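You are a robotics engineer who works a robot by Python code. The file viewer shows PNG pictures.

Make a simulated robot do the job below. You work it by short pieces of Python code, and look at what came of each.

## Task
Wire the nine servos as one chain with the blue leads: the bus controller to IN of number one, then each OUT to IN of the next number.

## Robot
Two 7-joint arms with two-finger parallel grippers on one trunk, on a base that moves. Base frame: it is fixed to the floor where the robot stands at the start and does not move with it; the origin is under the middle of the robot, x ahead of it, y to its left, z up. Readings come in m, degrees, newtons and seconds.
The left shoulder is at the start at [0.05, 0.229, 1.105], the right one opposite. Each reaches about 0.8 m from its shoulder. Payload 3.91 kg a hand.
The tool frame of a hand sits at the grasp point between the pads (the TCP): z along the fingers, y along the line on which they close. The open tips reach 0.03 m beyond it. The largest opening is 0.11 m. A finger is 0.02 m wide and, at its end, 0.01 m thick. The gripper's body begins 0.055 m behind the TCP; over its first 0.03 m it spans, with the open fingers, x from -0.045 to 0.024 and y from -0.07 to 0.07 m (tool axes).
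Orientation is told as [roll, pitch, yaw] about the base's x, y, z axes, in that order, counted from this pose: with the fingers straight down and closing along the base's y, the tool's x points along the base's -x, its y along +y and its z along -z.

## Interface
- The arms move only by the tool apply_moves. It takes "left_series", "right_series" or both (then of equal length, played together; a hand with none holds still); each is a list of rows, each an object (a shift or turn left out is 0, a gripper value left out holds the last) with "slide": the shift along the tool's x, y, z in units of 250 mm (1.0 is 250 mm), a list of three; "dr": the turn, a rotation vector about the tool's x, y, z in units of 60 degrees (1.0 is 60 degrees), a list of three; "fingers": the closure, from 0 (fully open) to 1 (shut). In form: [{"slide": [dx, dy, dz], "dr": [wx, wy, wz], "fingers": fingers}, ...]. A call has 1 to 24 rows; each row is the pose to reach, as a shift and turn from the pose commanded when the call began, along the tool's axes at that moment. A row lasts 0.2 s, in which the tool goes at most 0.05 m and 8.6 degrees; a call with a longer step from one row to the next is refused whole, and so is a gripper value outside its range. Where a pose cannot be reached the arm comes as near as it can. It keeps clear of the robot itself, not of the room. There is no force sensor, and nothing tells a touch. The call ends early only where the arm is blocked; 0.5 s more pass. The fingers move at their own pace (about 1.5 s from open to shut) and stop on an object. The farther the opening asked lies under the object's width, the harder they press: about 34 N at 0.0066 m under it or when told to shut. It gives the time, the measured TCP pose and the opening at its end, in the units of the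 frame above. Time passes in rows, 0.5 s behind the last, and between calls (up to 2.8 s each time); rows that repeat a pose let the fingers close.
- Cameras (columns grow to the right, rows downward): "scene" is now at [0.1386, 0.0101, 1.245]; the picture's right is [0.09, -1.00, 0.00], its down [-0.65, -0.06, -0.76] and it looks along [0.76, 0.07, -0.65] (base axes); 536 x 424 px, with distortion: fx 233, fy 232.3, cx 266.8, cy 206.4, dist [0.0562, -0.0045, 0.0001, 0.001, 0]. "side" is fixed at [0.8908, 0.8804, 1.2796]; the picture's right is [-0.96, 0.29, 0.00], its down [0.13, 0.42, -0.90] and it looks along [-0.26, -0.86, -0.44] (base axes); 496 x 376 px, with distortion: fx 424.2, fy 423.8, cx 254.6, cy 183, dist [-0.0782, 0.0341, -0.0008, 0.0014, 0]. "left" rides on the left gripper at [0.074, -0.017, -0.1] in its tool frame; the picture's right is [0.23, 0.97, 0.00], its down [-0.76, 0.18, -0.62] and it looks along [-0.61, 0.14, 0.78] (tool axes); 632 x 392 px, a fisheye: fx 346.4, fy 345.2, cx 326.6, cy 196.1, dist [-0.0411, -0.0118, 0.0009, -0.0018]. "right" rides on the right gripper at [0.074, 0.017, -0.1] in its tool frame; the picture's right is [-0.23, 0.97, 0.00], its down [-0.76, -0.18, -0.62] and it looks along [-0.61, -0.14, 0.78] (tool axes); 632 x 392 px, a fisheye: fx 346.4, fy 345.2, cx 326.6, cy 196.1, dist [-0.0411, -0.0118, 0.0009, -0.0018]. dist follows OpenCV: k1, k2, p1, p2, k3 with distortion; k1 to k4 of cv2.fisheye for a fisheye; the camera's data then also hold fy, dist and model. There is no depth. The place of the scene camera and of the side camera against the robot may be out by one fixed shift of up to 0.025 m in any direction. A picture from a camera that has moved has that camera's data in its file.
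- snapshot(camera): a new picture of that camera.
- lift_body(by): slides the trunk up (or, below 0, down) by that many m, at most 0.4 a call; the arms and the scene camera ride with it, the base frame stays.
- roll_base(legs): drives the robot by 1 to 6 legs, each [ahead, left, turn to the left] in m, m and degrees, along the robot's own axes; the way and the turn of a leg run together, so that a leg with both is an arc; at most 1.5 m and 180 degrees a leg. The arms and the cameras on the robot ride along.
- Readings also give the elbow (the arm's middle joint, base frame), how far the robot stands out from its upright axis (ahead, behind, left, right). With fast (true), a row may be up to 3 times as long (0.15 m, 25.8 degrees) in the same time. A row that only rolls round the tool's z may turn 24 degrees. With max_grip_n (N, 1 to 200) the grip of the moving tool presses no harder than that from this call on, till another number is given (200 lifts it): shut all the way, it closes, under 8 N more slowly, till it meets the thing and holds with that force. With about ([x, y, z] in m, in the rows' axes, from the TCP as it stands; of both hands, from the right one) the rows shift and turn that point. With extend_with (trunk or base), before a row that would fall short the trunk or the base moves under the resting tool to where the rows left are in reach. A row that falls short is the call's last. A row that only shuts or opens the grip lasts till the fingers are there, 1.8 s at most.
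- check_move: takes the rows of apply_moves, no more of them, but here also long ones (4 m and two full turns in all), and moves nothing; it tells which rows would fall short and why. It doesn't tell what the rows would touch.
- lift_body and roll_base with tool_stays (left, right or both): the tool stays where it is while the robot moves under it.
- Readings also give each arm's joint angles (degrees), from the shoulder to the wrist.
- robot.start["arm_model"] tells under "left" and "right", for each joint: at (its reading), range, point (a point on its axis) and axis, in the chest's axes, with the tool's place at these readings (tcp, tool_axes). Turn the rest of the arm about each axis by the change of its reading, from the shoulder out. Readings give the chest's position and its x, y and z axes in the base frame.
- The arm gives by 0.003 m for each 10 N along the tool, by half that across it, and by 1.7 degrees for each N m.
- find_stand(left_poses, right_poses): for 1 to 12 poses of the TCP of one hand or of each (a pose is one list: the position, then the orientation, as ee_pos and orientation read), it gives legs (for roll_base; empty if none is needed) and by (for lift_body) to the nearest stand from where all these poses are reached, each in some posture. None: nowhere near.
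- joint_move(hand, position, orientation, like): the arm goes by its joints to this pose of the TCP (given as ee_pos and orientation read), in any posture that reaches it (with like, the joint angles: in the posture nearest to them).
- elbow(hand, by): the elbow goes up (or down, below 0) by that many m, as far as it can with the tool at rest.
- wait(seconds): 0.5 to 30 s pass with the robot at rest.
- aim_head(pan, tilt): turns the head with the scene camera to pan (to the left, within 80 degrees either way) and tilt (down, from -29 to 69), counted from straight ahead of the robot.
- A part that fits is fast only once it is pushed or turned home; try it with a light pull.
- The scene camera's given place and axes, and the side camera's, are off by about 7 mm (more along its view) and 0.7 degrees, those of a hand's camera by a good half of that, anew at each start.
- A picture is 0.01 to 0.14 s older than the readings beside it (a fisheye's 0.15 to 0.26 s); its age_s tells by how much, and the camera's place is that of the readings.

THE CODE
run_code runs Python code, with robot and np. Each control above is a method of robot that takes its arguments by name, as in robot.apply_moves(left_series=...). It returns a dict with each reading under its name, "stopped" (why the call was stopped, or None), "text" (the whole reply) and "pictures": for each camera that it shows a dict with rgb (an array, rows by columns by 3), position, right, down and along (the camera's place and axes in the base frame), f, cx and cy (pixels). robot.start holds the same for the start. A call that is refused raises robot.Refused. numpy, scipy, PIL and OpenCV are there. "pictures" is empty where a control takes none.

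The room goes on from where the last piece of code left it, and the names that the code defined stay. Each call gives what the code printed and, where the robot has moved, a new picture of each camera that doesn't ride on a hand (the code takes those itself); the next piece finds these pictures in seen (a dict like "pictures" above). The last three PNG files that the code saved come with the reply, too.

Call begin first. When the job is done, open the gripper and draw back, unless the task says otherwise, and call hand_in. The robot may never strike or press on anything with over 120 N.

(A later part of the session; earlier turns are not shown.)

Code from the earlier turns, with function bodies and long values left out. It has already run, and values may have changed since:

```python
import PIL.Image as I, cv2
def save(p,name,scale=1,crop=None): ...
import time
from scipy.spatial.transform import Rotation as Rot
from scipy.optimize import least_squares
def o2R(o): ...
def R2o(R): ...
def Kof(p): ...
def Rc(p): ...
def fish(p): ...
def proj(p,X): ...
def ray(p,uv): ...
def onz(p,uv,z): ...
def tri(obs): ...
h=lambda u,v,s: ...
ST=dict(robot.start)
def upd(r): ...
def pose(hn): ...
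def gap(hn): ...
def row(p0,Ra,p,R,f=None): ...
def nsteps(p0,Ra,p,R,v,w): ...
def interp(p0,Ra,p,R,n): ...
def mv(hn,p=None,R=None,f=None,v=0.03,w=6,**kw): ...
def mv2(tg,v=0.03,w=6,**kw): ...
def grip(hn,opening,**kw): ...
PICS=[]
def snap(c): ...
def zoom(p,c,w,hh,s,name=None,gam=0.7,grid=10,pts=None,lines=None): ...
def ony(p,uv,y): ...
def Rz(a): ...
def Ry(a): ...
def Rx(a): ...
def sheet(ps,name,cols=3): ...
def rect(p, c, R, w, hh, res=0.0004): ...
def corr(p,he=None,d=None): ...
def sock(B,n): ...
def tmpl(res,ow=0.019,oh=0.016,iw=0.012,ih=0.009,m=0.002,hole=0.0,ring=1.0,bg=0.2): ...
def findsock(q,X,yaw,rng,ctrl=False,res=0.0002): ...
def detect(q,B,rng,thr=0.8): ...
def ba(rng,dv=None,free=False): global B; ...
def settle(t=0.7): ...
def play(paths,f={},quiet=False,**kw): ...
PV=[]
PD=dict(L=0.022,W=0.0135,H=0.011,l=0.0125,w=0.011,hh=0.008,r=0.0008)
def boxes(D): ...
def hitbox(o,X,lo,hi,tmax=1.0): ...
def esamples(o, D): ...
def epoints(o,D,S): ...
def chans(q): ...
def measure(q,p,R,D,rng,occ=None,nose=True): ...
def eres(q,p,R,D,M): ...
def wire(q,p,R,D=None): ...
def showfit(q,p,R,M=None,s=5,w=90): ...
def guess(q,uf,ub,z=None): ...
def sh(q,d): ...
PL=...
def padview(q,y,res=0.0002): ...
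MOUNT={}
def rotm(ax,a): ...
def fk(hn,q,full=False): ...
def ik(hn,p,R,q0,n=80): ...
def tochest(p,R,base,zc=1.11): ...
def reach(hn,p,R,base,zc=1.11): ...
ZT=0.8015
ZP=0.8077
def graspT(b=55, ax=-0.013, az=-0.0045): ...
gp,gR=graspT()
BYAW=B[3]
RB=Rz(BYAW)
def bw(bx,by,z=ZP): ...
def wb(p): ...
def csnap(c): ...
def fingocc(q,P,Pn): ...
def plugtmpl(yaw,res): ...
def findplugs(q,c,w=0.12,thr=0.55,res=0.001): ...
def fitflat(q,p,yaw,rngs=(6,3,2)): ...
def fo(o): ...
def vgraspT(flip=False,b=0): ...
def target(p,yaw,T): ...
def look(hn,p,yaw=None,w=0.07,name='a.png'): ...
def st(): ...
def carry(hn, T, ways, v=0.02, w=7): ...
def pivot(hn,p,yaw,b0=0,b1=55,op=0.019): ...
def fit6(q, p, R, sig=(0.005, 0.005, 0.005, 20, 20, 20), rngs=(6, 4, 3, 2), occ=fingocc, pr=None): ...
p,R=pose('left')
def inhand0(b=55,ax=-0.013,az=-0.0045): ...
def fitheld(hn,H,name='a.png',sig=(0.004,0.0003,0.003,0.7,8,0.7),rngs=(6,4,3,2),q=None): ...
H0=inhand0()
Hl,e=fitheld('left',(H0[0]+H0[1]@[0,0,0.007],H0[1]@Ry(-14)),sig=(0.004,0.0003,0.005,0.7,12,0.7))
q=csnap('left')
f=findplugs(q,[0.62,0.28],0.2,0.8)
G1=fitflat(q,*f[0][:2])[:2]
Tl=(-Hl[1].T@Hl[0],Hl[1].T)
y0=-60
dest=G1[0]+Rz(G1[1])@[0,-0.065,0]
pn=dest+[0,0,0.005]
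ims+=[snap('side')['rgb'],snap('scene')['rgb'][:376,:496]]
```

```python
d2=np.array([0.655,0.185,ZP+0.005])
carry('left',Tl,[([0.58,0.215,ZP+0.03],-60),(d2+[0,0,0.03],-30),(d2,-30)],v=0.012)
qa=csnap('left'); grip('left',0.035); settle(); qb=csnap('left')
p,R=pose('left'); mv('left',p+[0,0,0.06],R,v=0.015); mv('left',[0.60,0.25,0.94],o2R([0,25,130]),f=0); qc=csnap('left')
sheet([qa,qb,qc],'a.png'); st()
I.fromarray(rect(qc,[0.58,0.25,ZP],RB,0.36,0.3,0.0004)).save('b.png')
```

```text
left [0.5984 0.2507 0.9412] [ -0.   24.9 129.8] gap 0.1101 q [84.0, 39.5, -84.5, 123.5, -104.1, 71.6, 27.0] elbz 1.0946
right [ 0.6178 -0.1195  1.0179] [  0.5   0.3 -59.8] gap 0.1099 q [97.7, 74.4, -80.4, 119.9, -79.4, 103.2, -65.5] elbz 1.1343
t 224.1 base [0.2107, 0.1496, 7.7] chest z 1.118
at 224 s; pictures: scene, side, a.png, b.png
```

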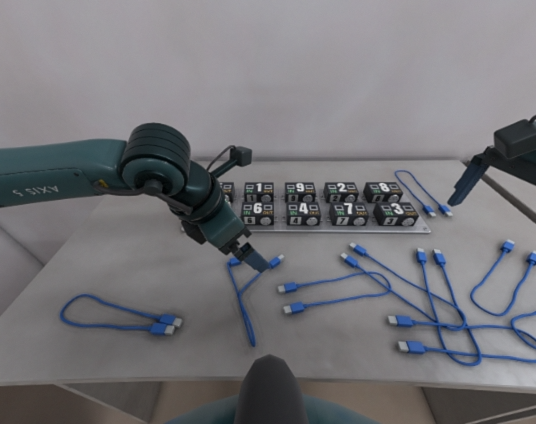

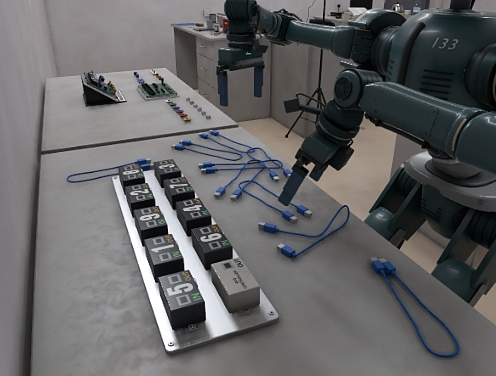

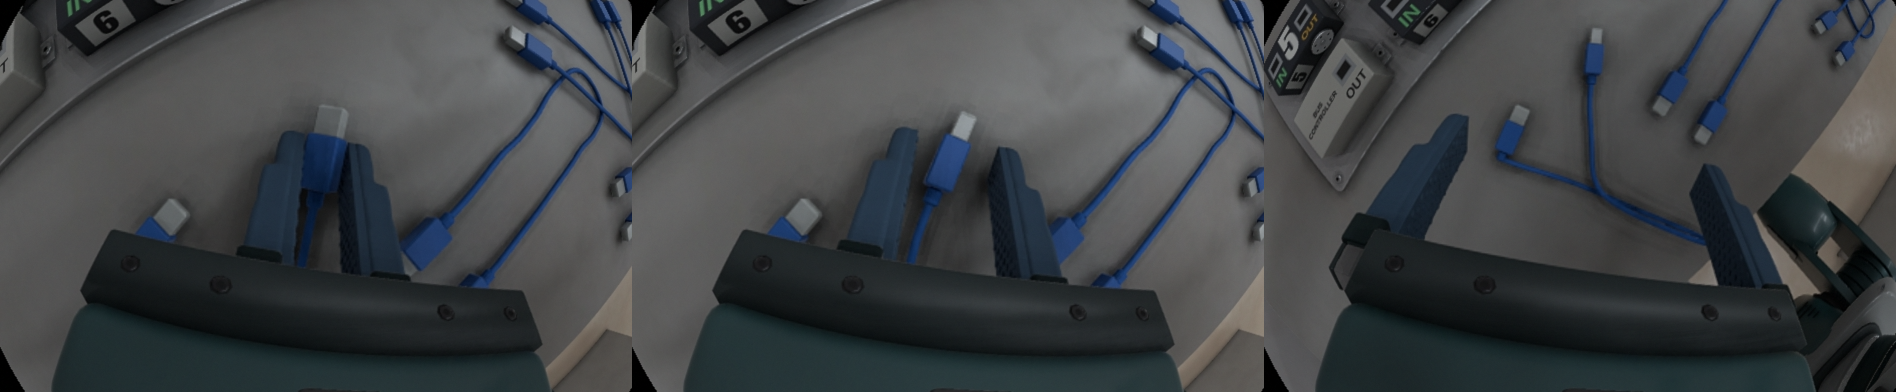

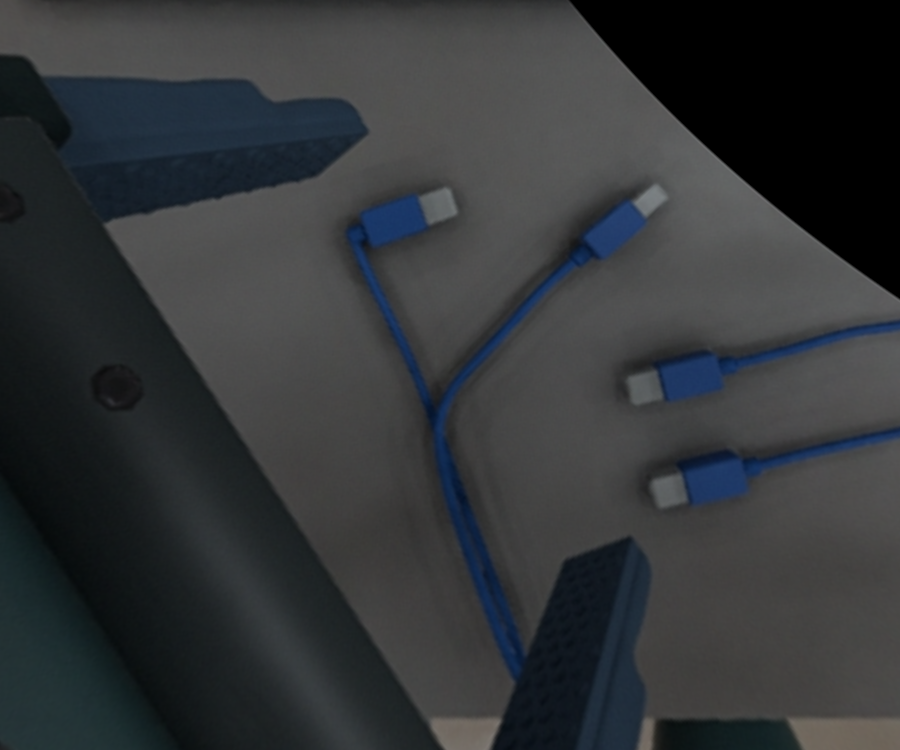

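```python
PDF=dict(PD); PDS=dict(PD,W=PD['H'],H=PD['W'],w=PD['hh'],hh=PD['w'])
def fitflat(q,p,yaw,D=PDF,rngs=(6,3,2)):
    x=np.r_[p[:2],yaw]; z=ZP+(D['H']-PDF['H'])/2
    for rng in rngs:
        M=measure(q,np.r_[x[:2],z],Rz(x[2]),D,rng,fingocc)
        if len(M)<12: return np.r_[x[:2],z],x[2],9,M
        s=least_squares(lambda x:eres(q,np.r_[x[:2],z],Rz(x[2]),D,M)/0.4,x,loss='soft_l1',x_scale=[1e-3,1e-3,3],max_nfev=15); x=s.x
    return np.r_[x[:2],z],x[2],float(np.mean(abs(s.fun))*0.4),M
def showfit(q,p,R,M=None,s=5,w=90,D=None):
    return zoom(q,proj(q,p-R[:,0]*0.004)[0],w,w,s,grid=0,lines=wire(q,p,R,D),pts=[m[1] for m in M] if M else None)
LOG=[]
def look(hn,p,yaw=None,w=0.07,tol=0.025,q=None,blob=True):
    q=q or csnap(hn); p=np.array(p); c=[f for f in findplugs(q,p-(Rz(yaw)[:,0]*0.0116 if yaw is not None else 0),w+0.04,0.85)] if blob else []
    if yaw is not None: c=[f for f in c if abs((f[1]-yaw+180)%360-180)<50]
    c=[f for f in c if np.linalg.norm(f[0]-p)<tol]; c.sort(key=lambda f:-f[2])
    if c: p0,y0=c[0][:2]
    else:
        if blob: print('no blob near; using guess')
        p0,y0=p,yaw
    F=[fitflat(q,p0,y0,D) for D in(PDF,PDS)]; k=int(F[1][2]<F[0][2]); p1,y1,e,M=F[k]; D=(PDF,PDS)[k]
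    if yaw is not None: y1=yaw+(y1-yaw+180)%360-180
    print('plug',p1,round(y1,1),['flat','SIDE'][k],'err',[round(f[2],2) for f in F],len(M),'moved',np.round((p1-p)*1000,1))
    LOG.append(np.hstack([q['rgb'][:300,110:530],cv2.resize(showfit(q,p1,Rz(y1),M,s=3,w=100,D=D),(300,300))]))
    return p1,y1,D,e
def flush(name='a.png',cols=2):
    if LOG: sheet(list(LOG),name,min(cols,len(LOG))); LOG.clear()
f=findplugs(qc,[0.65,0.2],0.2,0.9); print(f)
g=min(f,key=lambda f:np.linalg.norm(f[0][:2]-[0.66,0.18]))
p1,y1,D,e=look('left',g[0],g[1],q=qc)
def gtarget(p,yaw,b=55): return target(np.r_[p[:2],ZP],yaw,graspT(b) if b else vgraspT())
tp,tR=gtarget(p1,y1); mv('left',tp+[0,0,0.06],tR,f=fo(0.028)); mv('left',tp+[0,0,0.02],tR,v=0.015)
p1,y1,D,e=look('left',p1,y1); flush(); st()
```

```text
[(array([0.6541, 0.1847, 0.8077]), -42.0, 1.2348072528839111), (array([0.5858, 0.1651, 0.8077]), 114.0, 1.222607970237732), (array([0.5531, 0.1528, 0.8077]), 102.0, 1.0652201175689697), (array([0.6432, 0.2679, 0.8077]), -66.0, 1.0568602085113525)]
plug [0.6534 0.1841 0.8085] -45.0 SIDE err [0.55, 0.37] 102 moved [-0.8 -0.6  0.8]
plug [0.6544 0.1841 0.8085] -45.0 SIDE err [0.54, 0.47] 99 moved [ 1. -0.  0.]
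left [0.6309 0.2063 0.8481] [ -0.1  55.  134.7] gap 0.0286 q [56.2, 40.5, -86.1, 120.3, -155.5, 40.6, 43.3] elbz 0.9797
right [ 0.6178 -0.1196  1.0179] [  0.4   0.2 -59.8] gap 0.1099 q [97.6, 74.4, -80.4, 119.9, -79.5, 103.1, -65.5] elbz 1.1358
t 228.0 base [0.2107, 0.1496, 7.7] chest z 1.1189
at 228 s; pictures: scene, side, a.png
```

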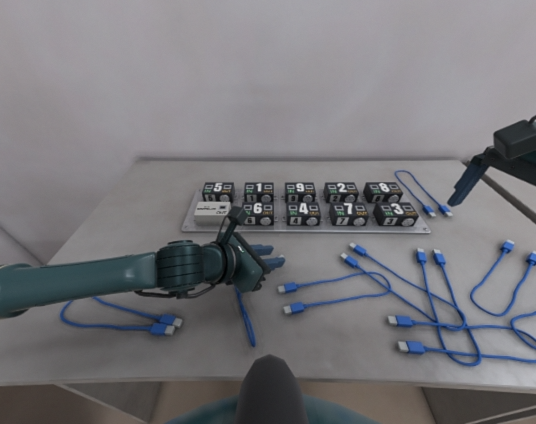

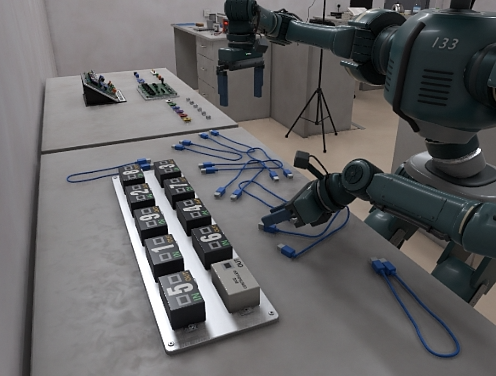

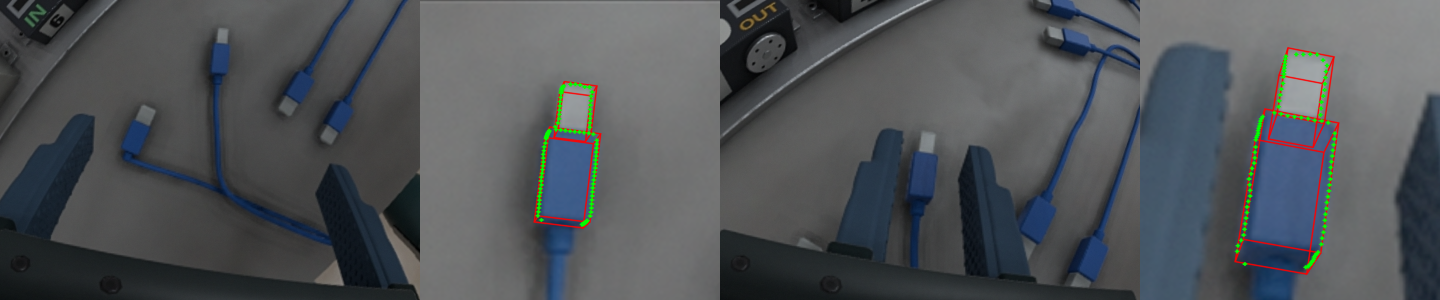

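```python
tp,tR=gtarget(p1,y1); mv('left',tp,tR,v=0.007)
p1,y1,D,e=look('left',p1,y1,blob=False); print(pose('left')[0]-gtarget(p1,y1)[0])
qa=csnap('left'); zoom(qa,(325,150),110,110,5,'b.png',grid=0); flush(); st()
```

```text
plug [0.6535 0.1846 0.8085] -46.0 SIDE err [0.66, 0.57] 88 moved [-0.9  0.5  0. ]
[ 0.0002 -0.0011 -0.001 ]
left [0.6321 0.2062 0.8272] [  0.5  54.7 135.6] gap 0.0286 q [53.5, 39.8, -86.0, 117.9, -157.8, 39.0, 43.3] elbz 0.9676
right [ 0.6178 -0.1195  1.0179] [  0.4   0.2 -59.8] gap 0.1099 q [97.6, 74.4, -80.4, 119.9, -79.5, 103.1, -65.5] elbz 1.1358
t 229.8 base [0.2107, 0.1496, 7.7] chest z 1.1189
at 230 s; pictures: scene, side, b.png, a.png
```

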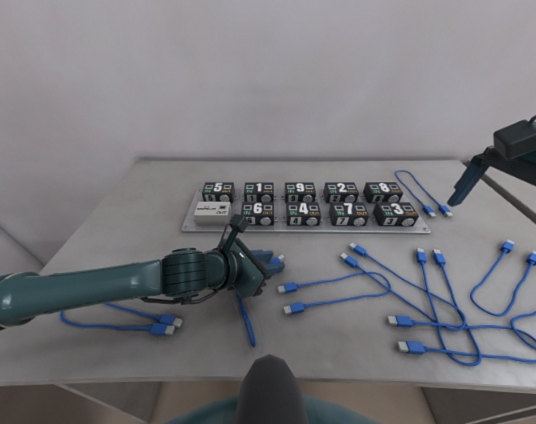

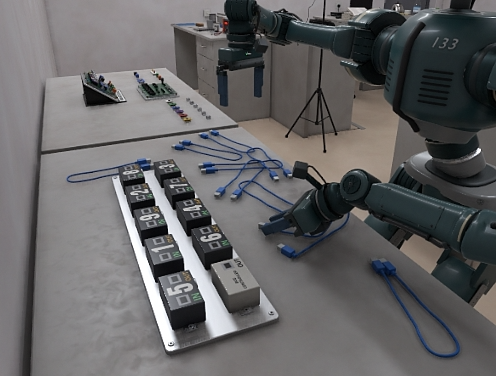

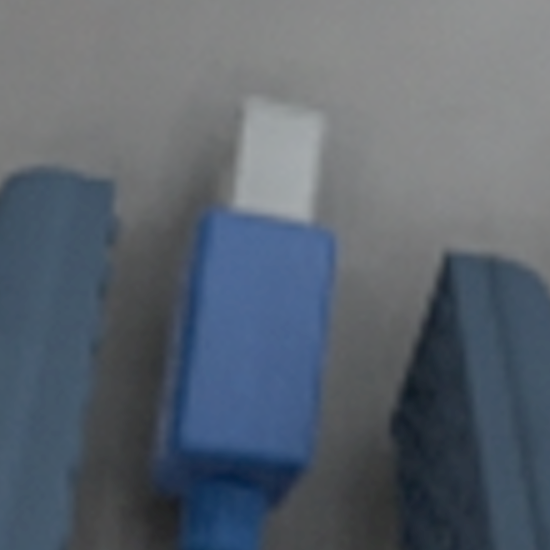

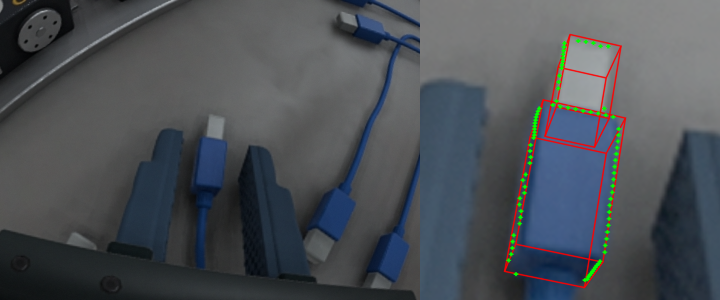

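```python
grip('left',0.0); settle(); print(gap('left'))
qb=csnap('left')
p,R=pose('left'); mv('left',p+[0,0,0.05],R,v=0.015); qc=csnap('left'); print(gap('left'))
sheet([zoom(q,(325,150),110,110,6,grid=10) for q in(qb,qc)],'a.png',2)
```

```text
0.0115
0.0115
at 233 s; pictures: scene, side, a.png
```

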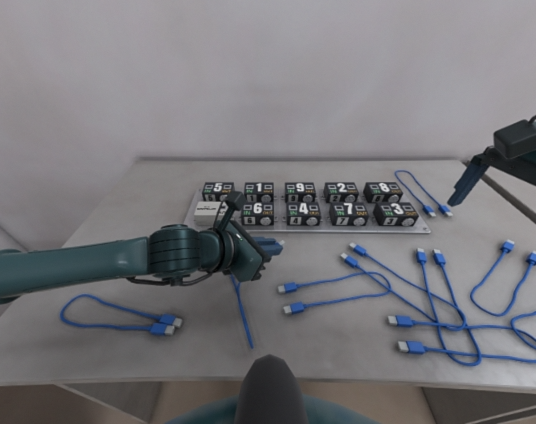

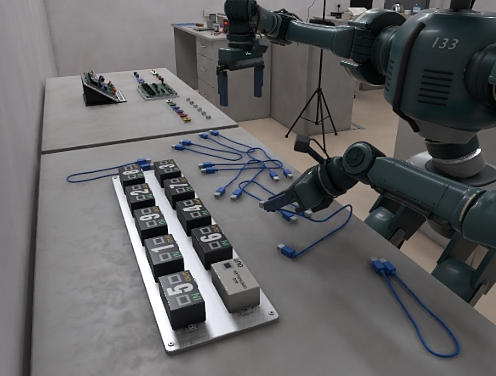

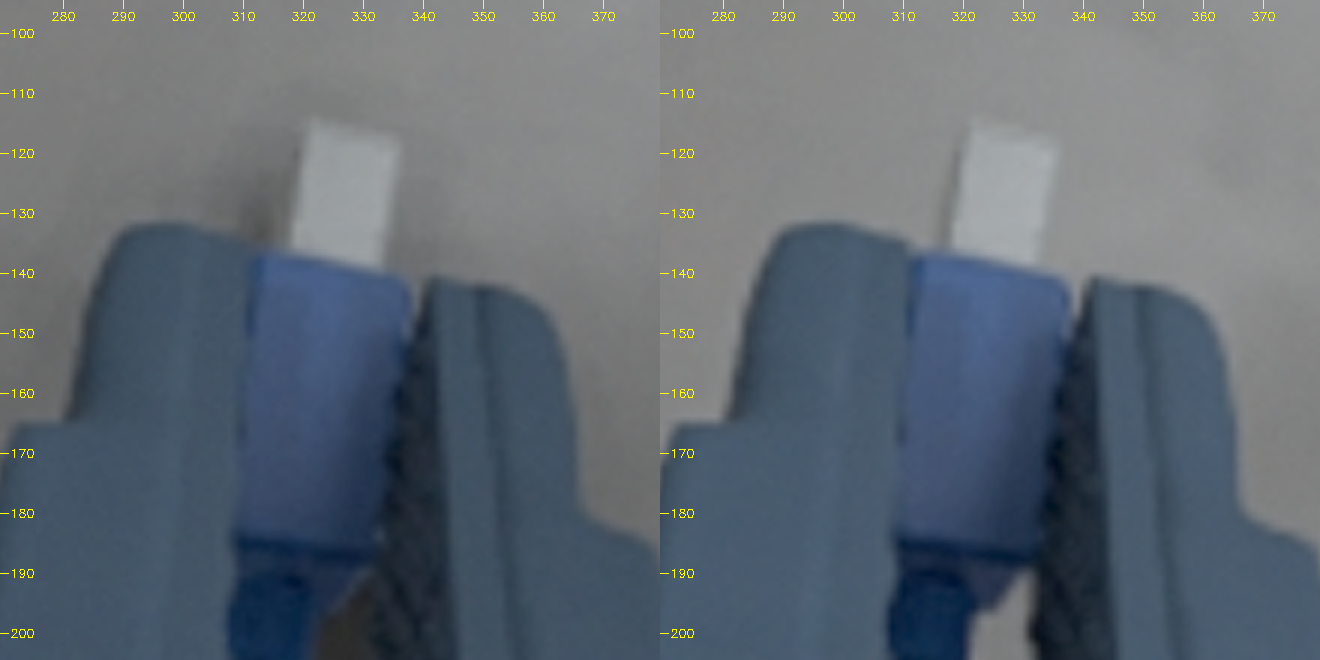

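```python
def fuse(p):
    c=p['cam']; q=corr(p); mp,mR=MOUNT[c]; R1=Rc(q)@mR.T; p1=q['position']-R1@mp
    R=Rot.from_matrix([R1,p['tR']]).mean().as_matrix(); t=(p1+p['tp'])/2; C=R@mR
    q.update(position=t+R@mp,right=C[:,0],down=C[:,1],along=C[:,2],tp=t,tR=R); return q
lp=[p for p in PICS if p['cam']=='left']
for p in lp[-8:]: print(p['id'],p['tp'],p['gap'])
SV=[fuse(p) for p in lp[-6:-3]]
allv=PV+SV; dvv=np.zeros((len(allv),3)); keys=['L','W','H','l','w','hh','r']; PD=dict(PDF,H=0.0118,hh=0.0072,r=0.0005)
X=np.r_[PL.ravel(),0.654,0.1842,-45.5,ZT]
def items(x,D):
    DS=dict(D,W=D['H'],H=D['W'],w=D['hh'],hh=D['w'])
    return [(i,np.r_[x[3*j:3*j+2],x[9]+D['H']/2],Rz(x[3*j+2]),D) for i in range(5) for j in range(2)]+[(i,np.r_[x[6:8],x[9]+D['W']/2],Rz(x[8]),DS) for i in range(5,len(allv))]
for it,rng in enumerate([4,3,2,2]):
    MM=[measure(sh(allv[i],dvv[i]),p,R,D,rng,fingocc) for i,p,R,D in items(X,PD)]
    def res(x):
        D=dict(zip(keys,x[10:17])); d=x[17:].reshape(-1,3)
        r=[eres(sh(allv[i],d[i]),p,R,DD,M)/0.3 for (i,p,R,DD),M in zip(items(x,D),MM)]
        return np.concatenate(r+[d.ravel()/0.0003,[(D['r']-0.0005)/0.0002]])
    s=least_squares(res,np.r_[X,[PD[k] for k in keys],dvv.ravel()],loss='soft_l1',x_scale='jac',max_nfev=12)
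    X=s.x[:10]; PD=dict(zip(keys,s.x[10:17])); dvv=s.x[17:].reshape(-1,3); print(X[6:],s.x[10:17]*1000,np.median(abs(s.fun))*.3)
print(dvv*1000)
it_=items(X,PD); sheet([showfit(sh(allv[i],dvv[i]),p,R,M,s=5,w=100,D=D) for (i,p,R,D),M in list(zip(it_,MM))[-6:]],'a.png',3)
p,R=pose('left'); mv('left',[0.60,0.36,1.0],o2R([0,30,110]),v=0.015)
```

```text
81 [0.6316 0.1988 0.8291] 0.0177
82 [0.6315 0.1989 0.8291] 0.0346
83 [0.5988 0.2505 0.9413] 0.1101
84 [0.631  0.2059 0.8482] 0.0286
85 [0.6304 0.207  0.8283] 0.0286
86 [0.6316 0.2064 0.8276] 0.0286
87 [0.6304 0.207  0.8284] 0.0115
88 [0.6305 0.2082 0.8779] 0.0115
[  0.6541   0.1842 -43.9486   0.8015] [23.0975 14.2913 12.2357 12.9624 11.4663  7.0408  1.0616] 0.16355008854818578
[  0.6539   0.1844 -43.9809   0.8024] [22.9382 14.1825 12.1465 12.9433 11.3821  7.0069  0.9392] 0.15272647477293816
[  0.6539   0.1844 -44.0106   0.8024] [22.9278 14.1814 12.1665 12.9823 11.4397  7.0975  0.9247] 0.14909163472572515
[  0.6539   0.1844 -44.008    0.8025] [22.9268 14.1829 12.1629 12.9854 11.4442  7.0989  0.9288] 0.14731246925334085
[[ 1.5377 -0.7261  0.1541]
 [-0.6942  1.1469  0.0434]
 [-0.2029  0.0851 -2.1148]
 [ 1.0103  0.244  -1.0921]
 [-0.1562 -0.8851 -1.1519]
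 [ 0.4703  0.0651  0.6051]
 [-0.3481 -0.0678  0.1457]
 [-0.0258  0.0025  2.0265]]
at 237 s; pictures: scene, side, a.png
```

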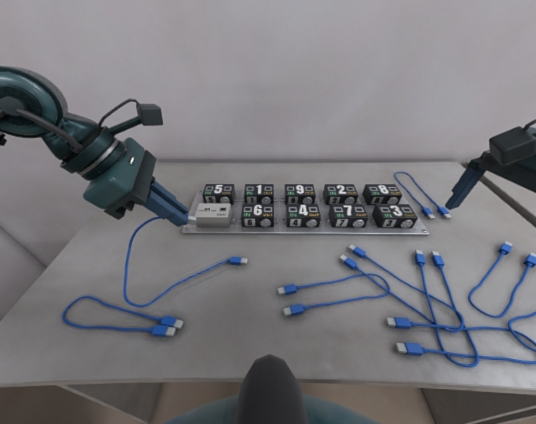

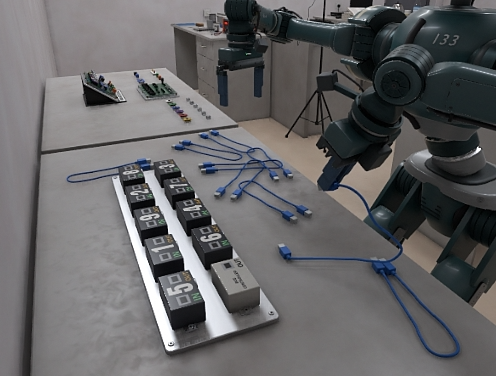

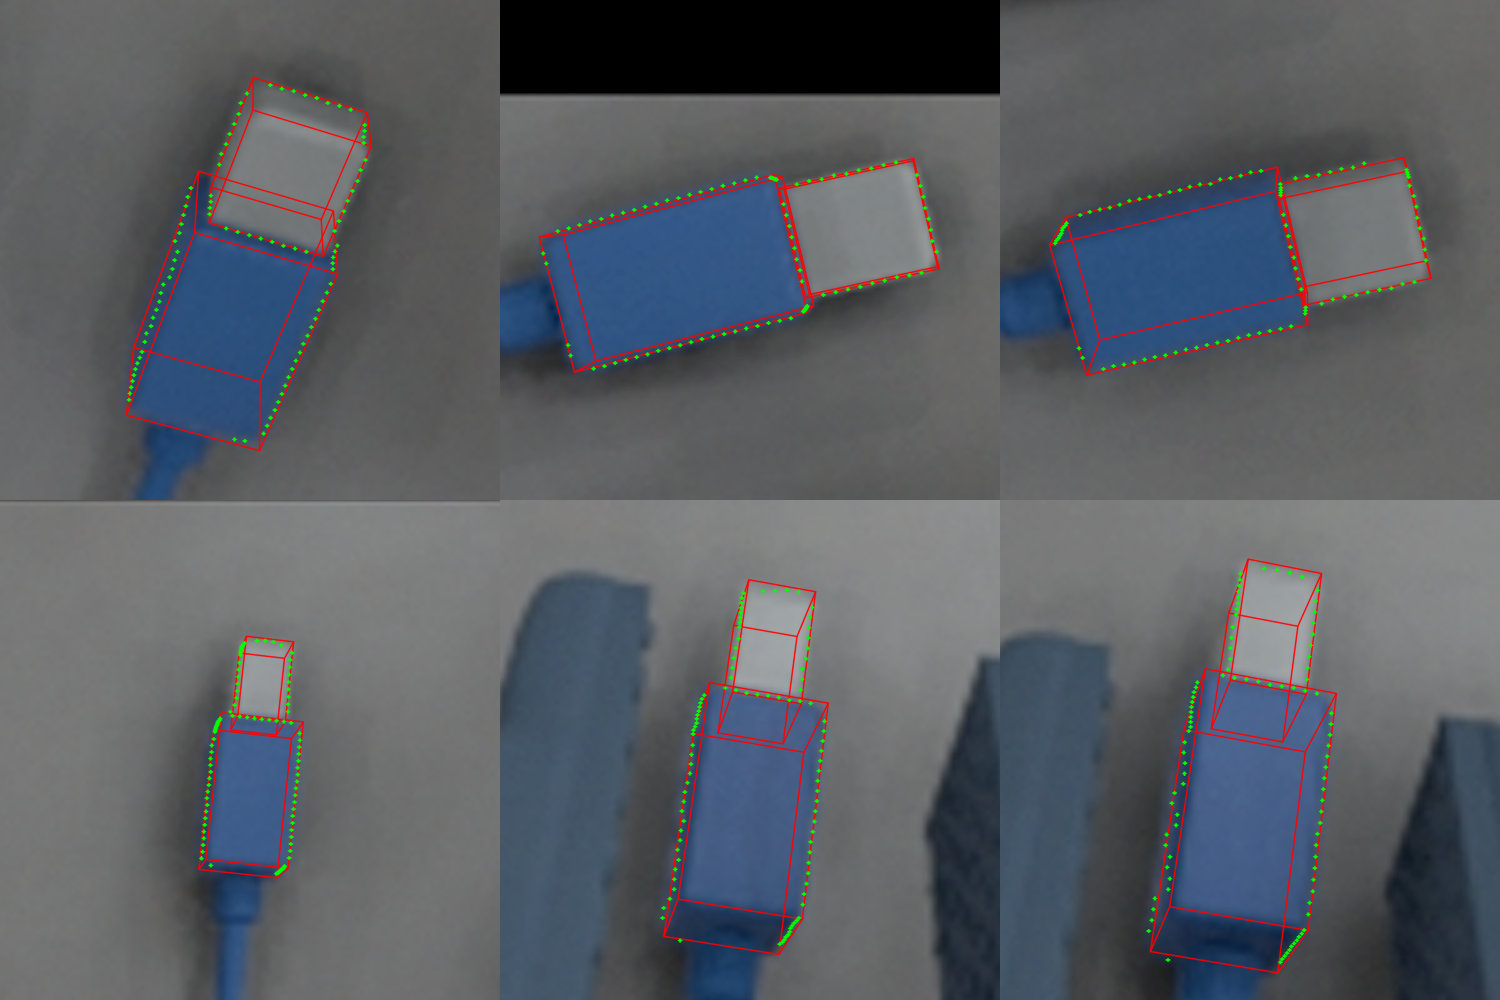

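```python
ZT=0.8016; ZP=0.8076
PDF=dict(L=0.02295,W=0.0142,H=0.012,l=0.013,w=0.0114,hh=0.0071,r=0.0009); PD=PDF; PDS=dict(PDF,W=PDF['H'],H=PDF['W'],w=PDF['hh'],hh=PDF['w'])
HELD={}
def fit6(q,p,R,D,sig=(0.005,0.005,0.005,20,20,20),rngs=(6,4,3,2),occ=fingocc):
    p0,R0_=p,R; sg=np.r_[sig[:3],np.radians(sig[3:])]
    P=lambda x:(p0+R0_@x[:3],R0_@cv2.Rodrigues(x[3:].copy())[0]); x=np.zeros(6)
    for rng in rngs:
        M=measure(q,*P(x),D,rng,occ)
        if len(M)<8: return (*P(x),9,M)
        s=least_squares(lambda x:np.r_[eres(q,*P(x),D,M)/0.4,x/sg],x,loss='soft_l1',x_scale=[1e-3]*3+[0.05]*3,max_nfev=15); x=s.x
    return (*P(x),float(np.mean(abs(s.fun[:-6]))*0.4),M)
def heldontable(hn,q,p,D,zs=None):
    # the plug lies on the table between the shut pads
    q=dict(q); dz=0 if zs is None else np.mean(zs)-q['tp'][2]; q['tp']=q['tp']+[0,0,dz]; q['position']=q['position']+[0,0,dz]
    y=q['tR'][:,1]; x=np.cross(y,[0,0,1.]); x/=np.linalg.norm(x); x*=np.sign(x@q['tR'][:,0]); R=np.stack([x,np.cross([0,0,1.],x),[0,0,1.]],1)
    p=np.r_[p[:2],ZT+D['H']/2]; p=p-R[:,1]*((p-q['tp'])@y)/(R[:,1]@y)
    p,R,e,M=fit6(q,p,R,D,sig=(0.004,0.001,1e-6,1e-3,1e-3,0.5))
    H=(q['tR'].T@(p-q['tp']),q['tR'].T@R); HELD[hn]=(H[0],H[1],D); d=H[1][:,0]
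    print('held',hn,H[0]*1000,'a',round(np.degrees(np.arctan2(d[0],d[2])),2),'dy',round(np.degrees(d[1]),2),'err',round(e,2),len(M),'gap',q['gap'])
    LOG.append(np.hstack([q['rgb'][:300,110:530],cv2.resize(showfit(q,p,R,M,s=3,w=100,D=D),(300,300))]))
heldontable('left',fuse(PICS[87]),np.array([0.6539,0.1844,ZP]),PDS,[fuse(PICS[i])['tp'][2] for i in(85,86,87)])
mv('left',[0.62,0.50,0.97],o2R([0,20,100]),v=0.015)
G1=(np.array([0.644,0.268,ZP]),-68.)
mv('right',[0.62,0.1,0.96],o2R([0,0,-160]),f=fo(0.028))
tp,tR=gtarget(*G1,0); mv('right',tp+[0,0,0.08],tR); mv('right',tp+[0,0,0.022],tR)
p1,y1,D,e=look('right',*G1); flush(); st()
```

```text
held left [ 2.4097  0.3654 35.9996] a 35.23 dy 0.33 err 0.31 34 gap 0.0115
SHORT right 0.0034 0.3
no blob near; using guess
plug [0.644  0.268  0.8076] -68.0 flat err [9, 9] 0 moved [0. 0. 0.]
left [0.6195 0.4985 0.9699] [ -0.2  20.2 100.2] gap 0.0115 q [88.8, 67.3, -84.7, 101.1, -73.5, 82.1, -54.6] elbz 1.1277
right [0.64   0.2798 0.8557] [  0.    0.1 112. ] gap 0.0279 q [84.2, 0.7, -97.6, 77.8, -94.2, 81.3, 153.7] elbz 1.0911
t 250.6 base [0.2107, 0.1496, 7.7] chest z 1.1271
at 251 s; pictures: scene, side, a.png
```

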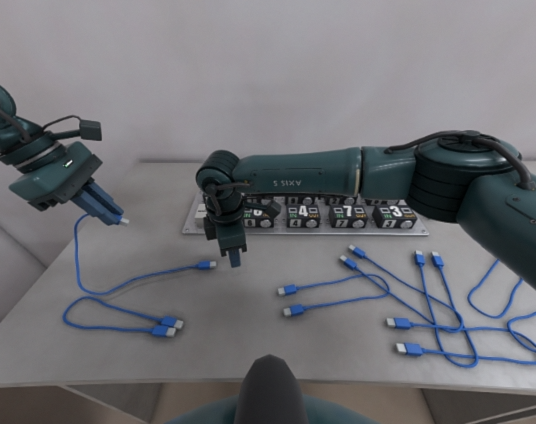

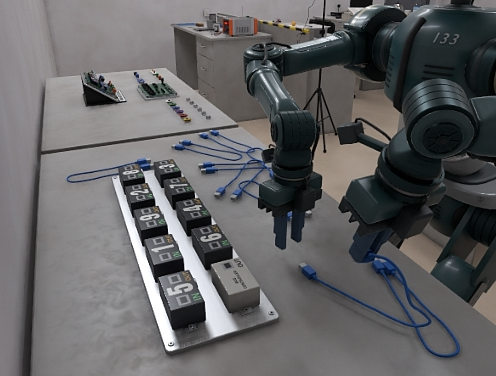

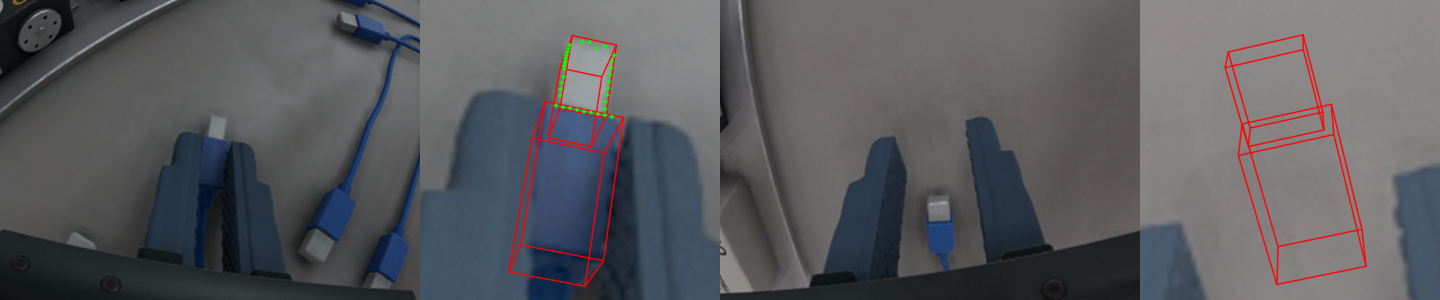

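```python
q=csnap('right'); f=findplugs(q,[0.635,0.34],0.16,0.7); print(f)
p1,y1,D,e=look('right',f[0][0],-75,q=q)
tp,tR=gtarget(p1,y1,0); mv('right',tp+[0,0,0.022],tR)
p1,y1,D,e=look('right',p1,y1); flush(); st()
```

```text
[(array([0.6301, 0.3375, 0.8076]), -72.0, 1.1975085735321045), (array([0.6223, 0.376 , 0.8076]), 96.0, 0.7836712598800659)]
plug [0.6291 0.3336 0.8076] -77.6 flat err [0.32, 0.72] 95 moved [-1.  -3.8  0. ]
plug [0.6288 0.3359 0.8076] -77.7 flat err [0.26, 0.74] 98 moved [-0.2  2.3  0. ]
left [0.6195 0.4984 0.9699] [ -0.2  20.2 100.2] gap 0.0115 q [88.8, 67.3, -84.7, 101.1, -73.5, 82.1, -54.6] elbz 1.1277
right [0.6261 0.3462 0.8559] [  0.   -0.3 102.4] gap 0.0279 q [83.0, -11.7, -96.7, 64.0, -93.8, 81.9, 161.9] elbz 1.088
t 252.4 base [0.2107, 0.1496, 7.7] chest z 1.1271
at 252 s; pictures: scene, side, a.png
```

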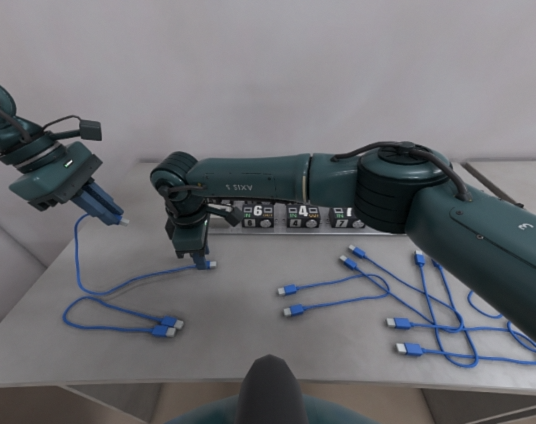

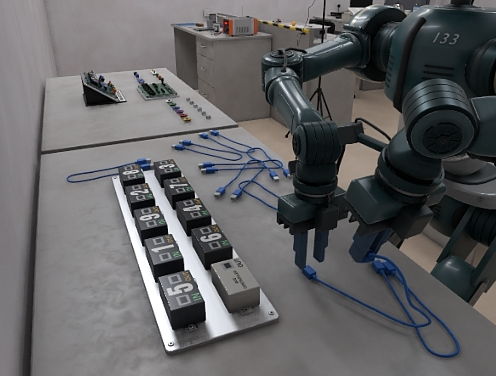

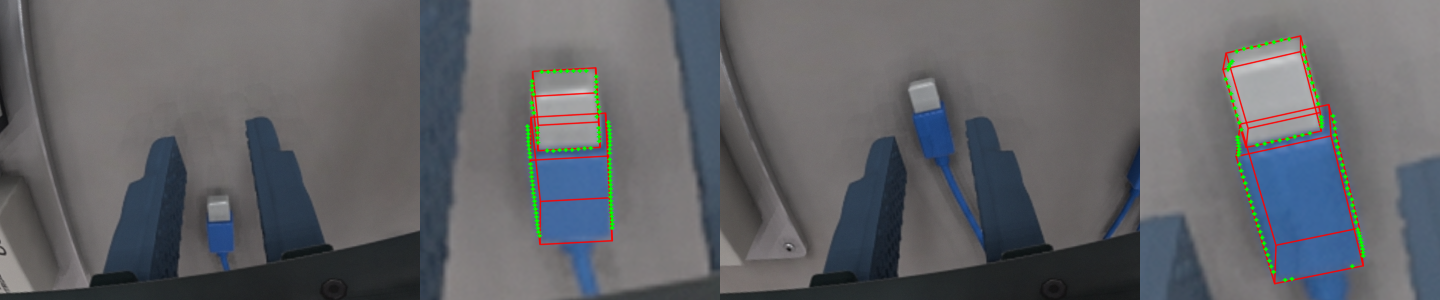

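```python
mv('right',*gtarget(p1,y1,0),v=0.008); grip('right',0.0); settle(); print(gap('right'))
PS=np.array([0.665,0.21,ZP]); YS=60
n=26; pl=interp(*pose('left'),np.array([0.52,0.42,0.96]),o2R([0,20,110]),n); pr=[]
for i in range(n):
    t=(i+1)/n; pr.append(target(p1+(PS-p1)*min(1,t*1.3)+[0,0,min(0.02,t*0.2)],y1+(YS-y1)*t,vgraspT()))
play({'left':pl,'right':pr})
mv('right',*gtarget(PS,YS,0),v=0.008)
grip('right',0.028); settle(); p1,y1,D,e=look('right',PS,YS); flush(); st()
```

```text
0.0137
SHORT left 0.0031 0.3
plug [0.6696 0.2045 0.8076] 26.1 flat err [0.68, 0.69] 77 moved [ 4.6 -5.5  0. ]
left [0.5203 0.4228 0.9588] [  0.2  20.1 109.8] gap 0.0115 q [86.6, 76.7, -84.0, 131.6, -80.5, 74.2, -24.3] elbz 1.1223
right [0.6591 0.1991 0.8338] [  -0.    -0.1 -120.2] gap 0.0281 q [84.3, 14.4, -101.5, 88.0, -95.2, 77.1, 22.9] elbz 1.0932
t 265.2 base [0.2107, 0.1496, 7.7] chest z 1.1271
at 265 s; pictures: scene, side, a.png
```

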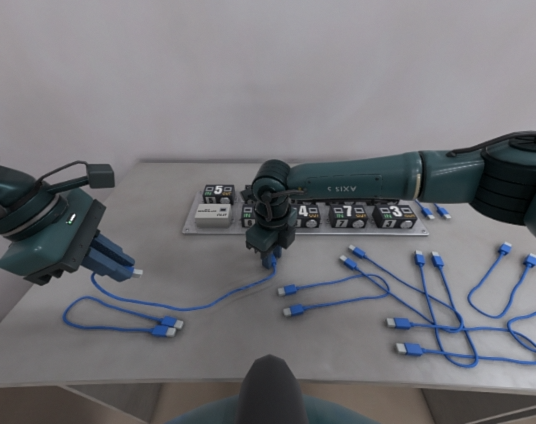

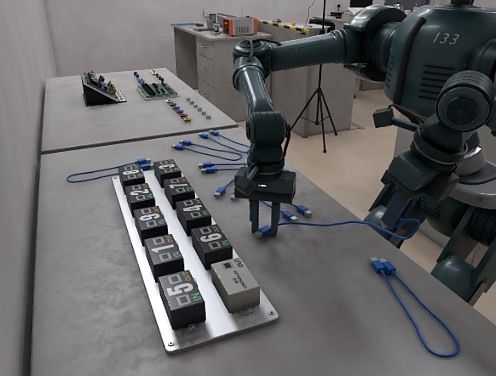

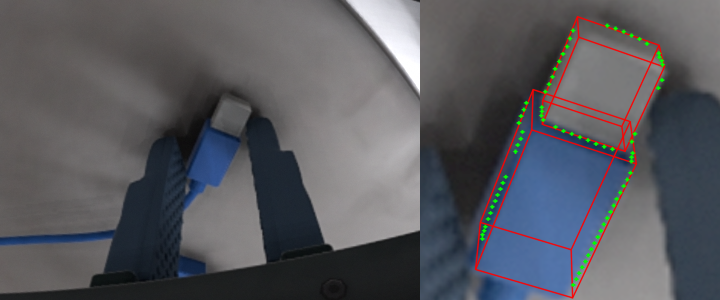

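```python
qa=csnap('right'); ql=csnap('left'); s_=snap('side')
grip('right',0.05); settle(); qb=csnap('right')
p,R=pose('right'); mv('right',p+[0,0,0.03],R,v=0.01); mv('right',*gtarget(np.array([0.67,0.2,ZP]),40,30)[:0],p=p+[0,0,0.04],R=o2R([0,35,-130])); qc=csnap('right')
sheet([qa,ql,qb,qc],'a.png',2); zoom(s_,(330,225),200,120,5,'b.png',grid=0)
```

```text
at 271 s; pictures: scene, side, a.png, b.png
```

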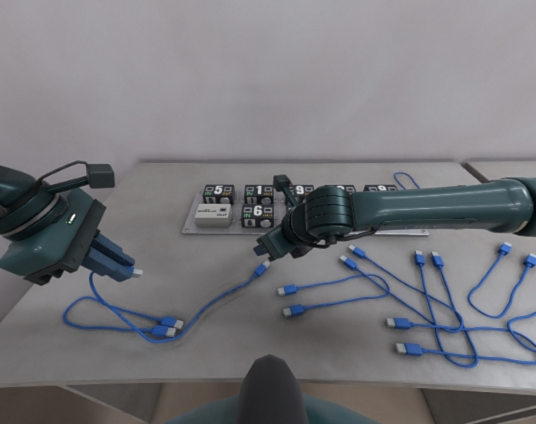

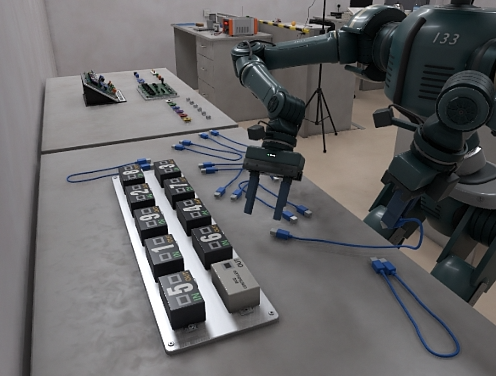

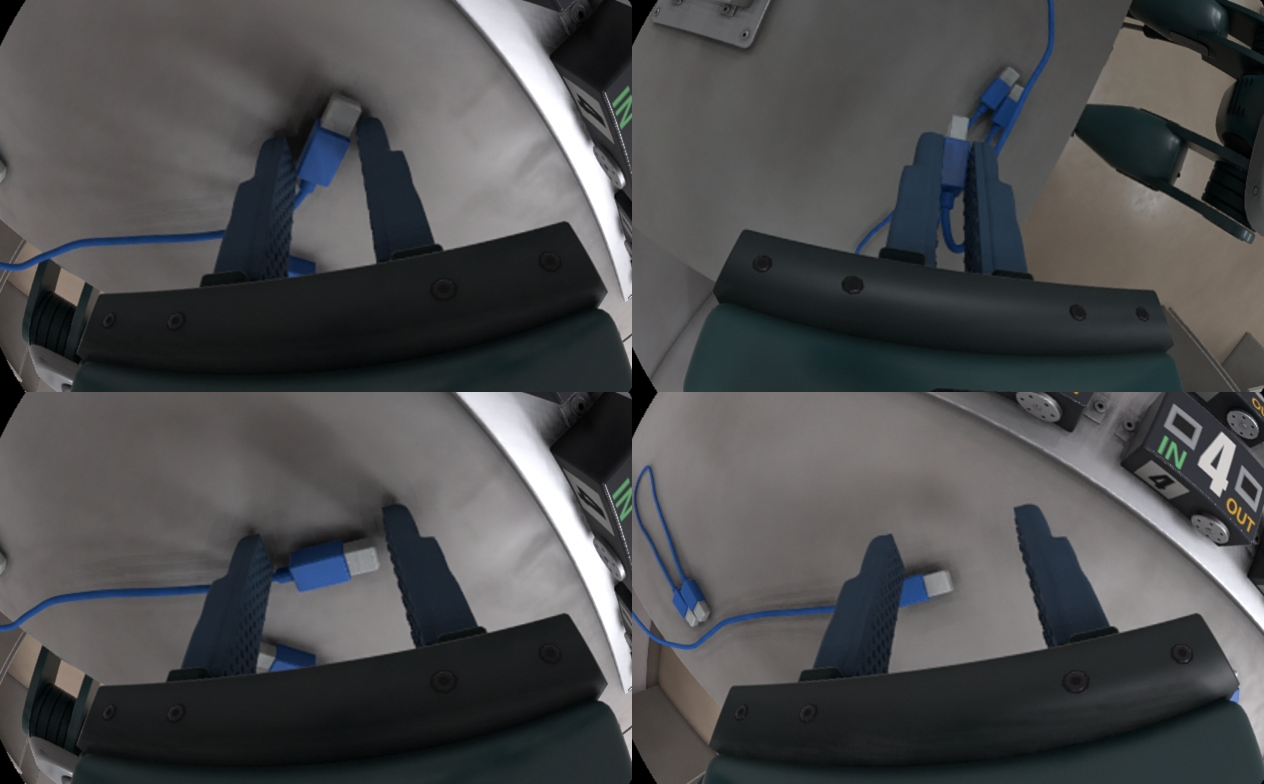

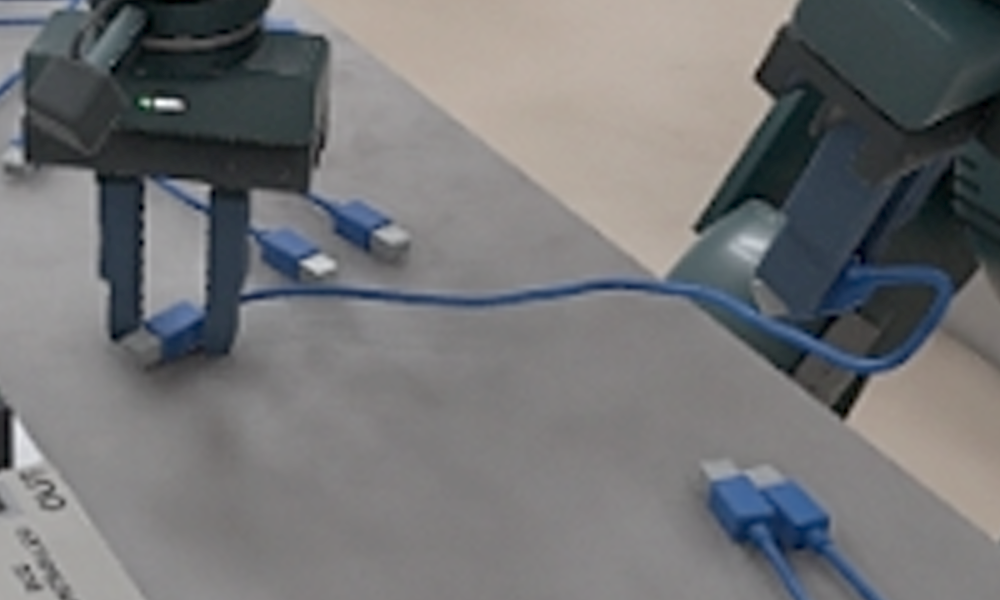

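```python
def reach2(hn,pc,Rc_,flip):
    best=None
    for q7 in(-110,0,110):
        q,e,m,el=ik(hn,pc,Rc_,[80,40,-90,90,70 if flip else -110,-60 if flip else 60,q7],40)
        if (q[5]<0)!=flip: continue
        s=m if e<0.002 else -1000*e
        if best is None or s>best[0]: best=(s,q,el[2])
    return best or (-999,np.zeros(7),0)
t0=time.time()
for X in([0.45,0.05],[0.55,0.05],[0.65,0.05],[0.45,0.2],[0.55,0.2],[0.65,0.2],[0.5,0.35],[0.6,0.35]):
  for flip in(False,True):
    out=[]
    for ph in(-70,-45,-25,0,25,45,70,95):
        s,q,ez=reach2('left',np.r_[X,ZP-1.11]+Rz(ph)@gp,Rz(ph)@gR,flip); out.append('%d:%d(%d,%d,%d|%.2f)'%(ph,s,q[4],q[5],q[6],ez+1.11) if s>3 else '%d:-'%ph)
    print(X,'F' if flip else 'U',' '.join(out))
print(time.time()-t0)
```

```text
[0.45, 0.05] U -70:32(-95,28,-26|0.99) -45:14(-149,49,14|0.88) -25:- 0:5(-158,89,131|1.11) 25:13(-135,101,145|1.10) 45:9(-118,105,152|1.10) 70:5(-101,109,157|1.09) 95:-
[0.45, 0.05] F -70:19(81,-34,152|0.96) -45:19(7,-34,-108|1.04) -25:16(0,-64,-100|0.98) 0:19(8,-95,-70|1.01) 25:13(44,-101,-34|1.10) 45:11(63,-103,-26|1.11) 70:6(79,-108,-22|1.09) 95:-
[0.55, 0.05] U -70:56(-77,36,-46|0.98) -45:28(-135,38,14|0.94) -25:- 0:5(-158,73,117|1.10) 25:24(-139,89,129|1.10) 45:16(-127,98,133|1.08) 70:3(-121,106,131|1.04) 95:-
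[0.55, 0.05] F -70:39(104,-35,132|0.99) -45:40(26,-22,-122|1.05) -25:34(11,-50,-105|1.00) 0:35(12,-79,-79|1.02) 25:19(30,-95,-58|1.05) 45:14(47,-100,-48|1.07) 70:4(50,-108,-49|1.03) 95:-
[0.65, 0.05] U -70:47(-61,47,-67|0.99) -45:53(-110,24,1|1.00) -25:9(-154,40,49|0.97) 0:9(-154,58,105|1.09) 25:22(-140,75,114|1.08) 45:8(-133,84,113|1.05) 70:- 95:-
[0.65, 0.05] F -70:45(106,-51,115|0.97) -45:26(39,-62,144|0.86) -25:50(24,-35,-113|1.02) 0:42(14,-64,-93|1.00) 25:26(19,-83,-78|1.01) 45:10(24,-89,-73|1.01) 70:- 95:-
[0.45, 0.2] U -70:39(-53,36,-71|1.04) -45:22(-120,16,5|1.04) -25:11(-152,47,17|0.89) 0:- 25:7(-156,99,137|1.10) 45:8(-135,106,150|1.10) 70:8(-111,106,161|1.11) 95:5(-89,105,166|1.12)
[0.45, 0.2] F -70:39(121,-38,111|1.02) -45:22(25,-8,-134|1.09) -25:13(0,-36,-105|1.05) 0:9(-4,-75,-87|1.00) 25:10(13,-104,-57|1.03) 45:11(46,-103,-27|1.11) 70:12(72,-102,-16|1.13) 95:8(89,-106,-13|1.11)
[0.55, 0.2] U -70:63(-53,47,-73|1.01) -45:43(-94,21,-18|1.02) -25:17(-146,41,24|0.93) 0:- 25:9(-154,84,124|1.10) 45:19(-137,95,134|1.10) 70:13(-118,101,141|1.09) 95:6(-107,108,140|1.06)
[0.55, 0.2] F -70:47(116,-53,110|0.98) -45:11(82,-27,160|0.99) -25:32(13,-28,-107|1.06) 0:28(6,-63,-92|1.01) 25:24(16,-90,-68|1.03) 45:16(36,-98,-49|1.07) 70:12(60,-102,-38|1.09) 95:6(71,-108,-39|1.06)
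[0.65, 0.2] U -70:41(-53,62,-83|1.00) -45:69(-76,30,-40|1.00) -25:30(-133,32,20|0.97) 0:- 25:14(-149,70,114|1.09) 45:27(-136,82,120|1.08) 70:16(-127,90,116|1.04) 95:-
[0.65, 0.2] F -70:41(111,-67,99|0.98) -45:32(104,-29,139|1.00) -25:42(33,-18,-122|1.06) 0:50(15,-52,-99|1.02) 25:38(20,-76,-78|1.03) 45:27(30,-87,-67|1.04) 70:17(34,-94,-66|1.02) 95:-
[0.5, 0.35] U -70:53(-36,61,-94|1.04) -45:48(-37,27,-77|1.07) -25:34(-120,8,16|1.08) 0:- 25:- 45:8(-155,91,127|1.09) 70:12(-133,102,141|1.09) 95:9(-112,105,149|1.09)
[0.5, 0.35] F -70:36(127,-68,92|1.00) -45:29(134,-30,108|1.05) -25:30(40,-5,-141|1.09) 0:23(2,-40,-92|1.07) 25:22(5,-75,-78|1.04) 45:19(18,-95,-61|1.05) 70:12(45,-102,-38|1.09) 95:10(68,-104,-29|1.10)
[0.6, 0.35] U -70:31(-43,76,-98|1.02) -45:69(-45,38,-71|1.03) -25:54(-90,16,-14|1.04) 0:8(-155,44,41|0.94) 25:- 45:14(-149,79,119|1.09) 70:23(-131,91,127|1.08) 95:16(-120,98,125|1.05)
[0.6, 0.35] F -70:31(115,-81,85|0.99) -45:45(118,-44,115|0.99) -25:6(89,-17,165|1.04) 0:43(16,-35,-103|1.05) 25:43(13,-67,-85|1.03) 45:30(22,-84,-69|1.04) 70:20(42,-94,-55|1.06) 95:15(53,-99,-55|1.04)
3.6108691692352295
at 271 s; pictures: none, as the robot has not moved
```

```python
def base_to(bx,by,hd=None,stay=None):
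    x,y,h0=ST['robot x, y, heading']; t=bw(bx,by,0); d=Rz(h0).T@np.array([t[0]-x,t[1]-y,0]); hd=BYAW if hd is None else hd
    kw={'tool_stays':stay} if stay else {}
    r=upd(robot.roll_base(legs=[[float(d[0]),float(d[1]),float(hd-h0)]],**kw)); settle(); x,y,h0=ST['robot x, y, heading']
    print('base',wb([x,y,0]),h0, r['text'][r['text'].find('head pan'):][25:300])
def chk(hn,path):
    p0,Ra=pose(hn); r=robot.check_move(**{hn+'_series':[row(p0,Ra,p,R) for p,R in path]}); return r['text']
print(wb(np.r_[ST['robot x, y, heading'][:2],0]))
base_to(-0.70,0.13,stay='both')
q=csnap('right'); f=findplugs(q,[0.665,0.2],0.14,0.6); print(f)
mv('right',[0.655,0.205,0.885],o2R([0,15,160]),f=fo(0.03))
p1,y1,D,e=look('right',np.array([0.675,0.2,ZP]),-20,tol=0.04)
path=[(gtarget(p1,y1,b)[0]+[0,0,0.03],gtarget(p1,y1,b)[1]) for b in(25,35,45,55)]
print(chk('right',path)); flush(); st()
```

```text
[-0.6217  0.0834]
base [-0.6957  0.1264] 7.0 0]
[(array([0.6369, 0.2147, 0.8076]), -36.0, 0.7184310555458069)]
no blob near; using guess
plug [0.675  0.2    0.8076] -20.0 flat err [9, 9] 0 moved [0. 0. 0.]
every row is in reach
left [0.5201 0.4213 0.9589] [  0.3  20.1 109.8] gap 0.0115 q [85.9, 60.4, -83.7, 116.8, -83.0, 74.8, -21.7] elbz 1.1198
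right [0.655  0.206  0.8849] [ -0.2  14.7 159.9] gap 0.0299 q [82.6, 15.4, -90.9, 83.4, -111.5, 87.7, 96.0] elbz 1.0904
t 278.1 base [0.1321, 0.1835, 7.0] chest z 1.1291
at 278 s; pictures: scene, side, a.png
```

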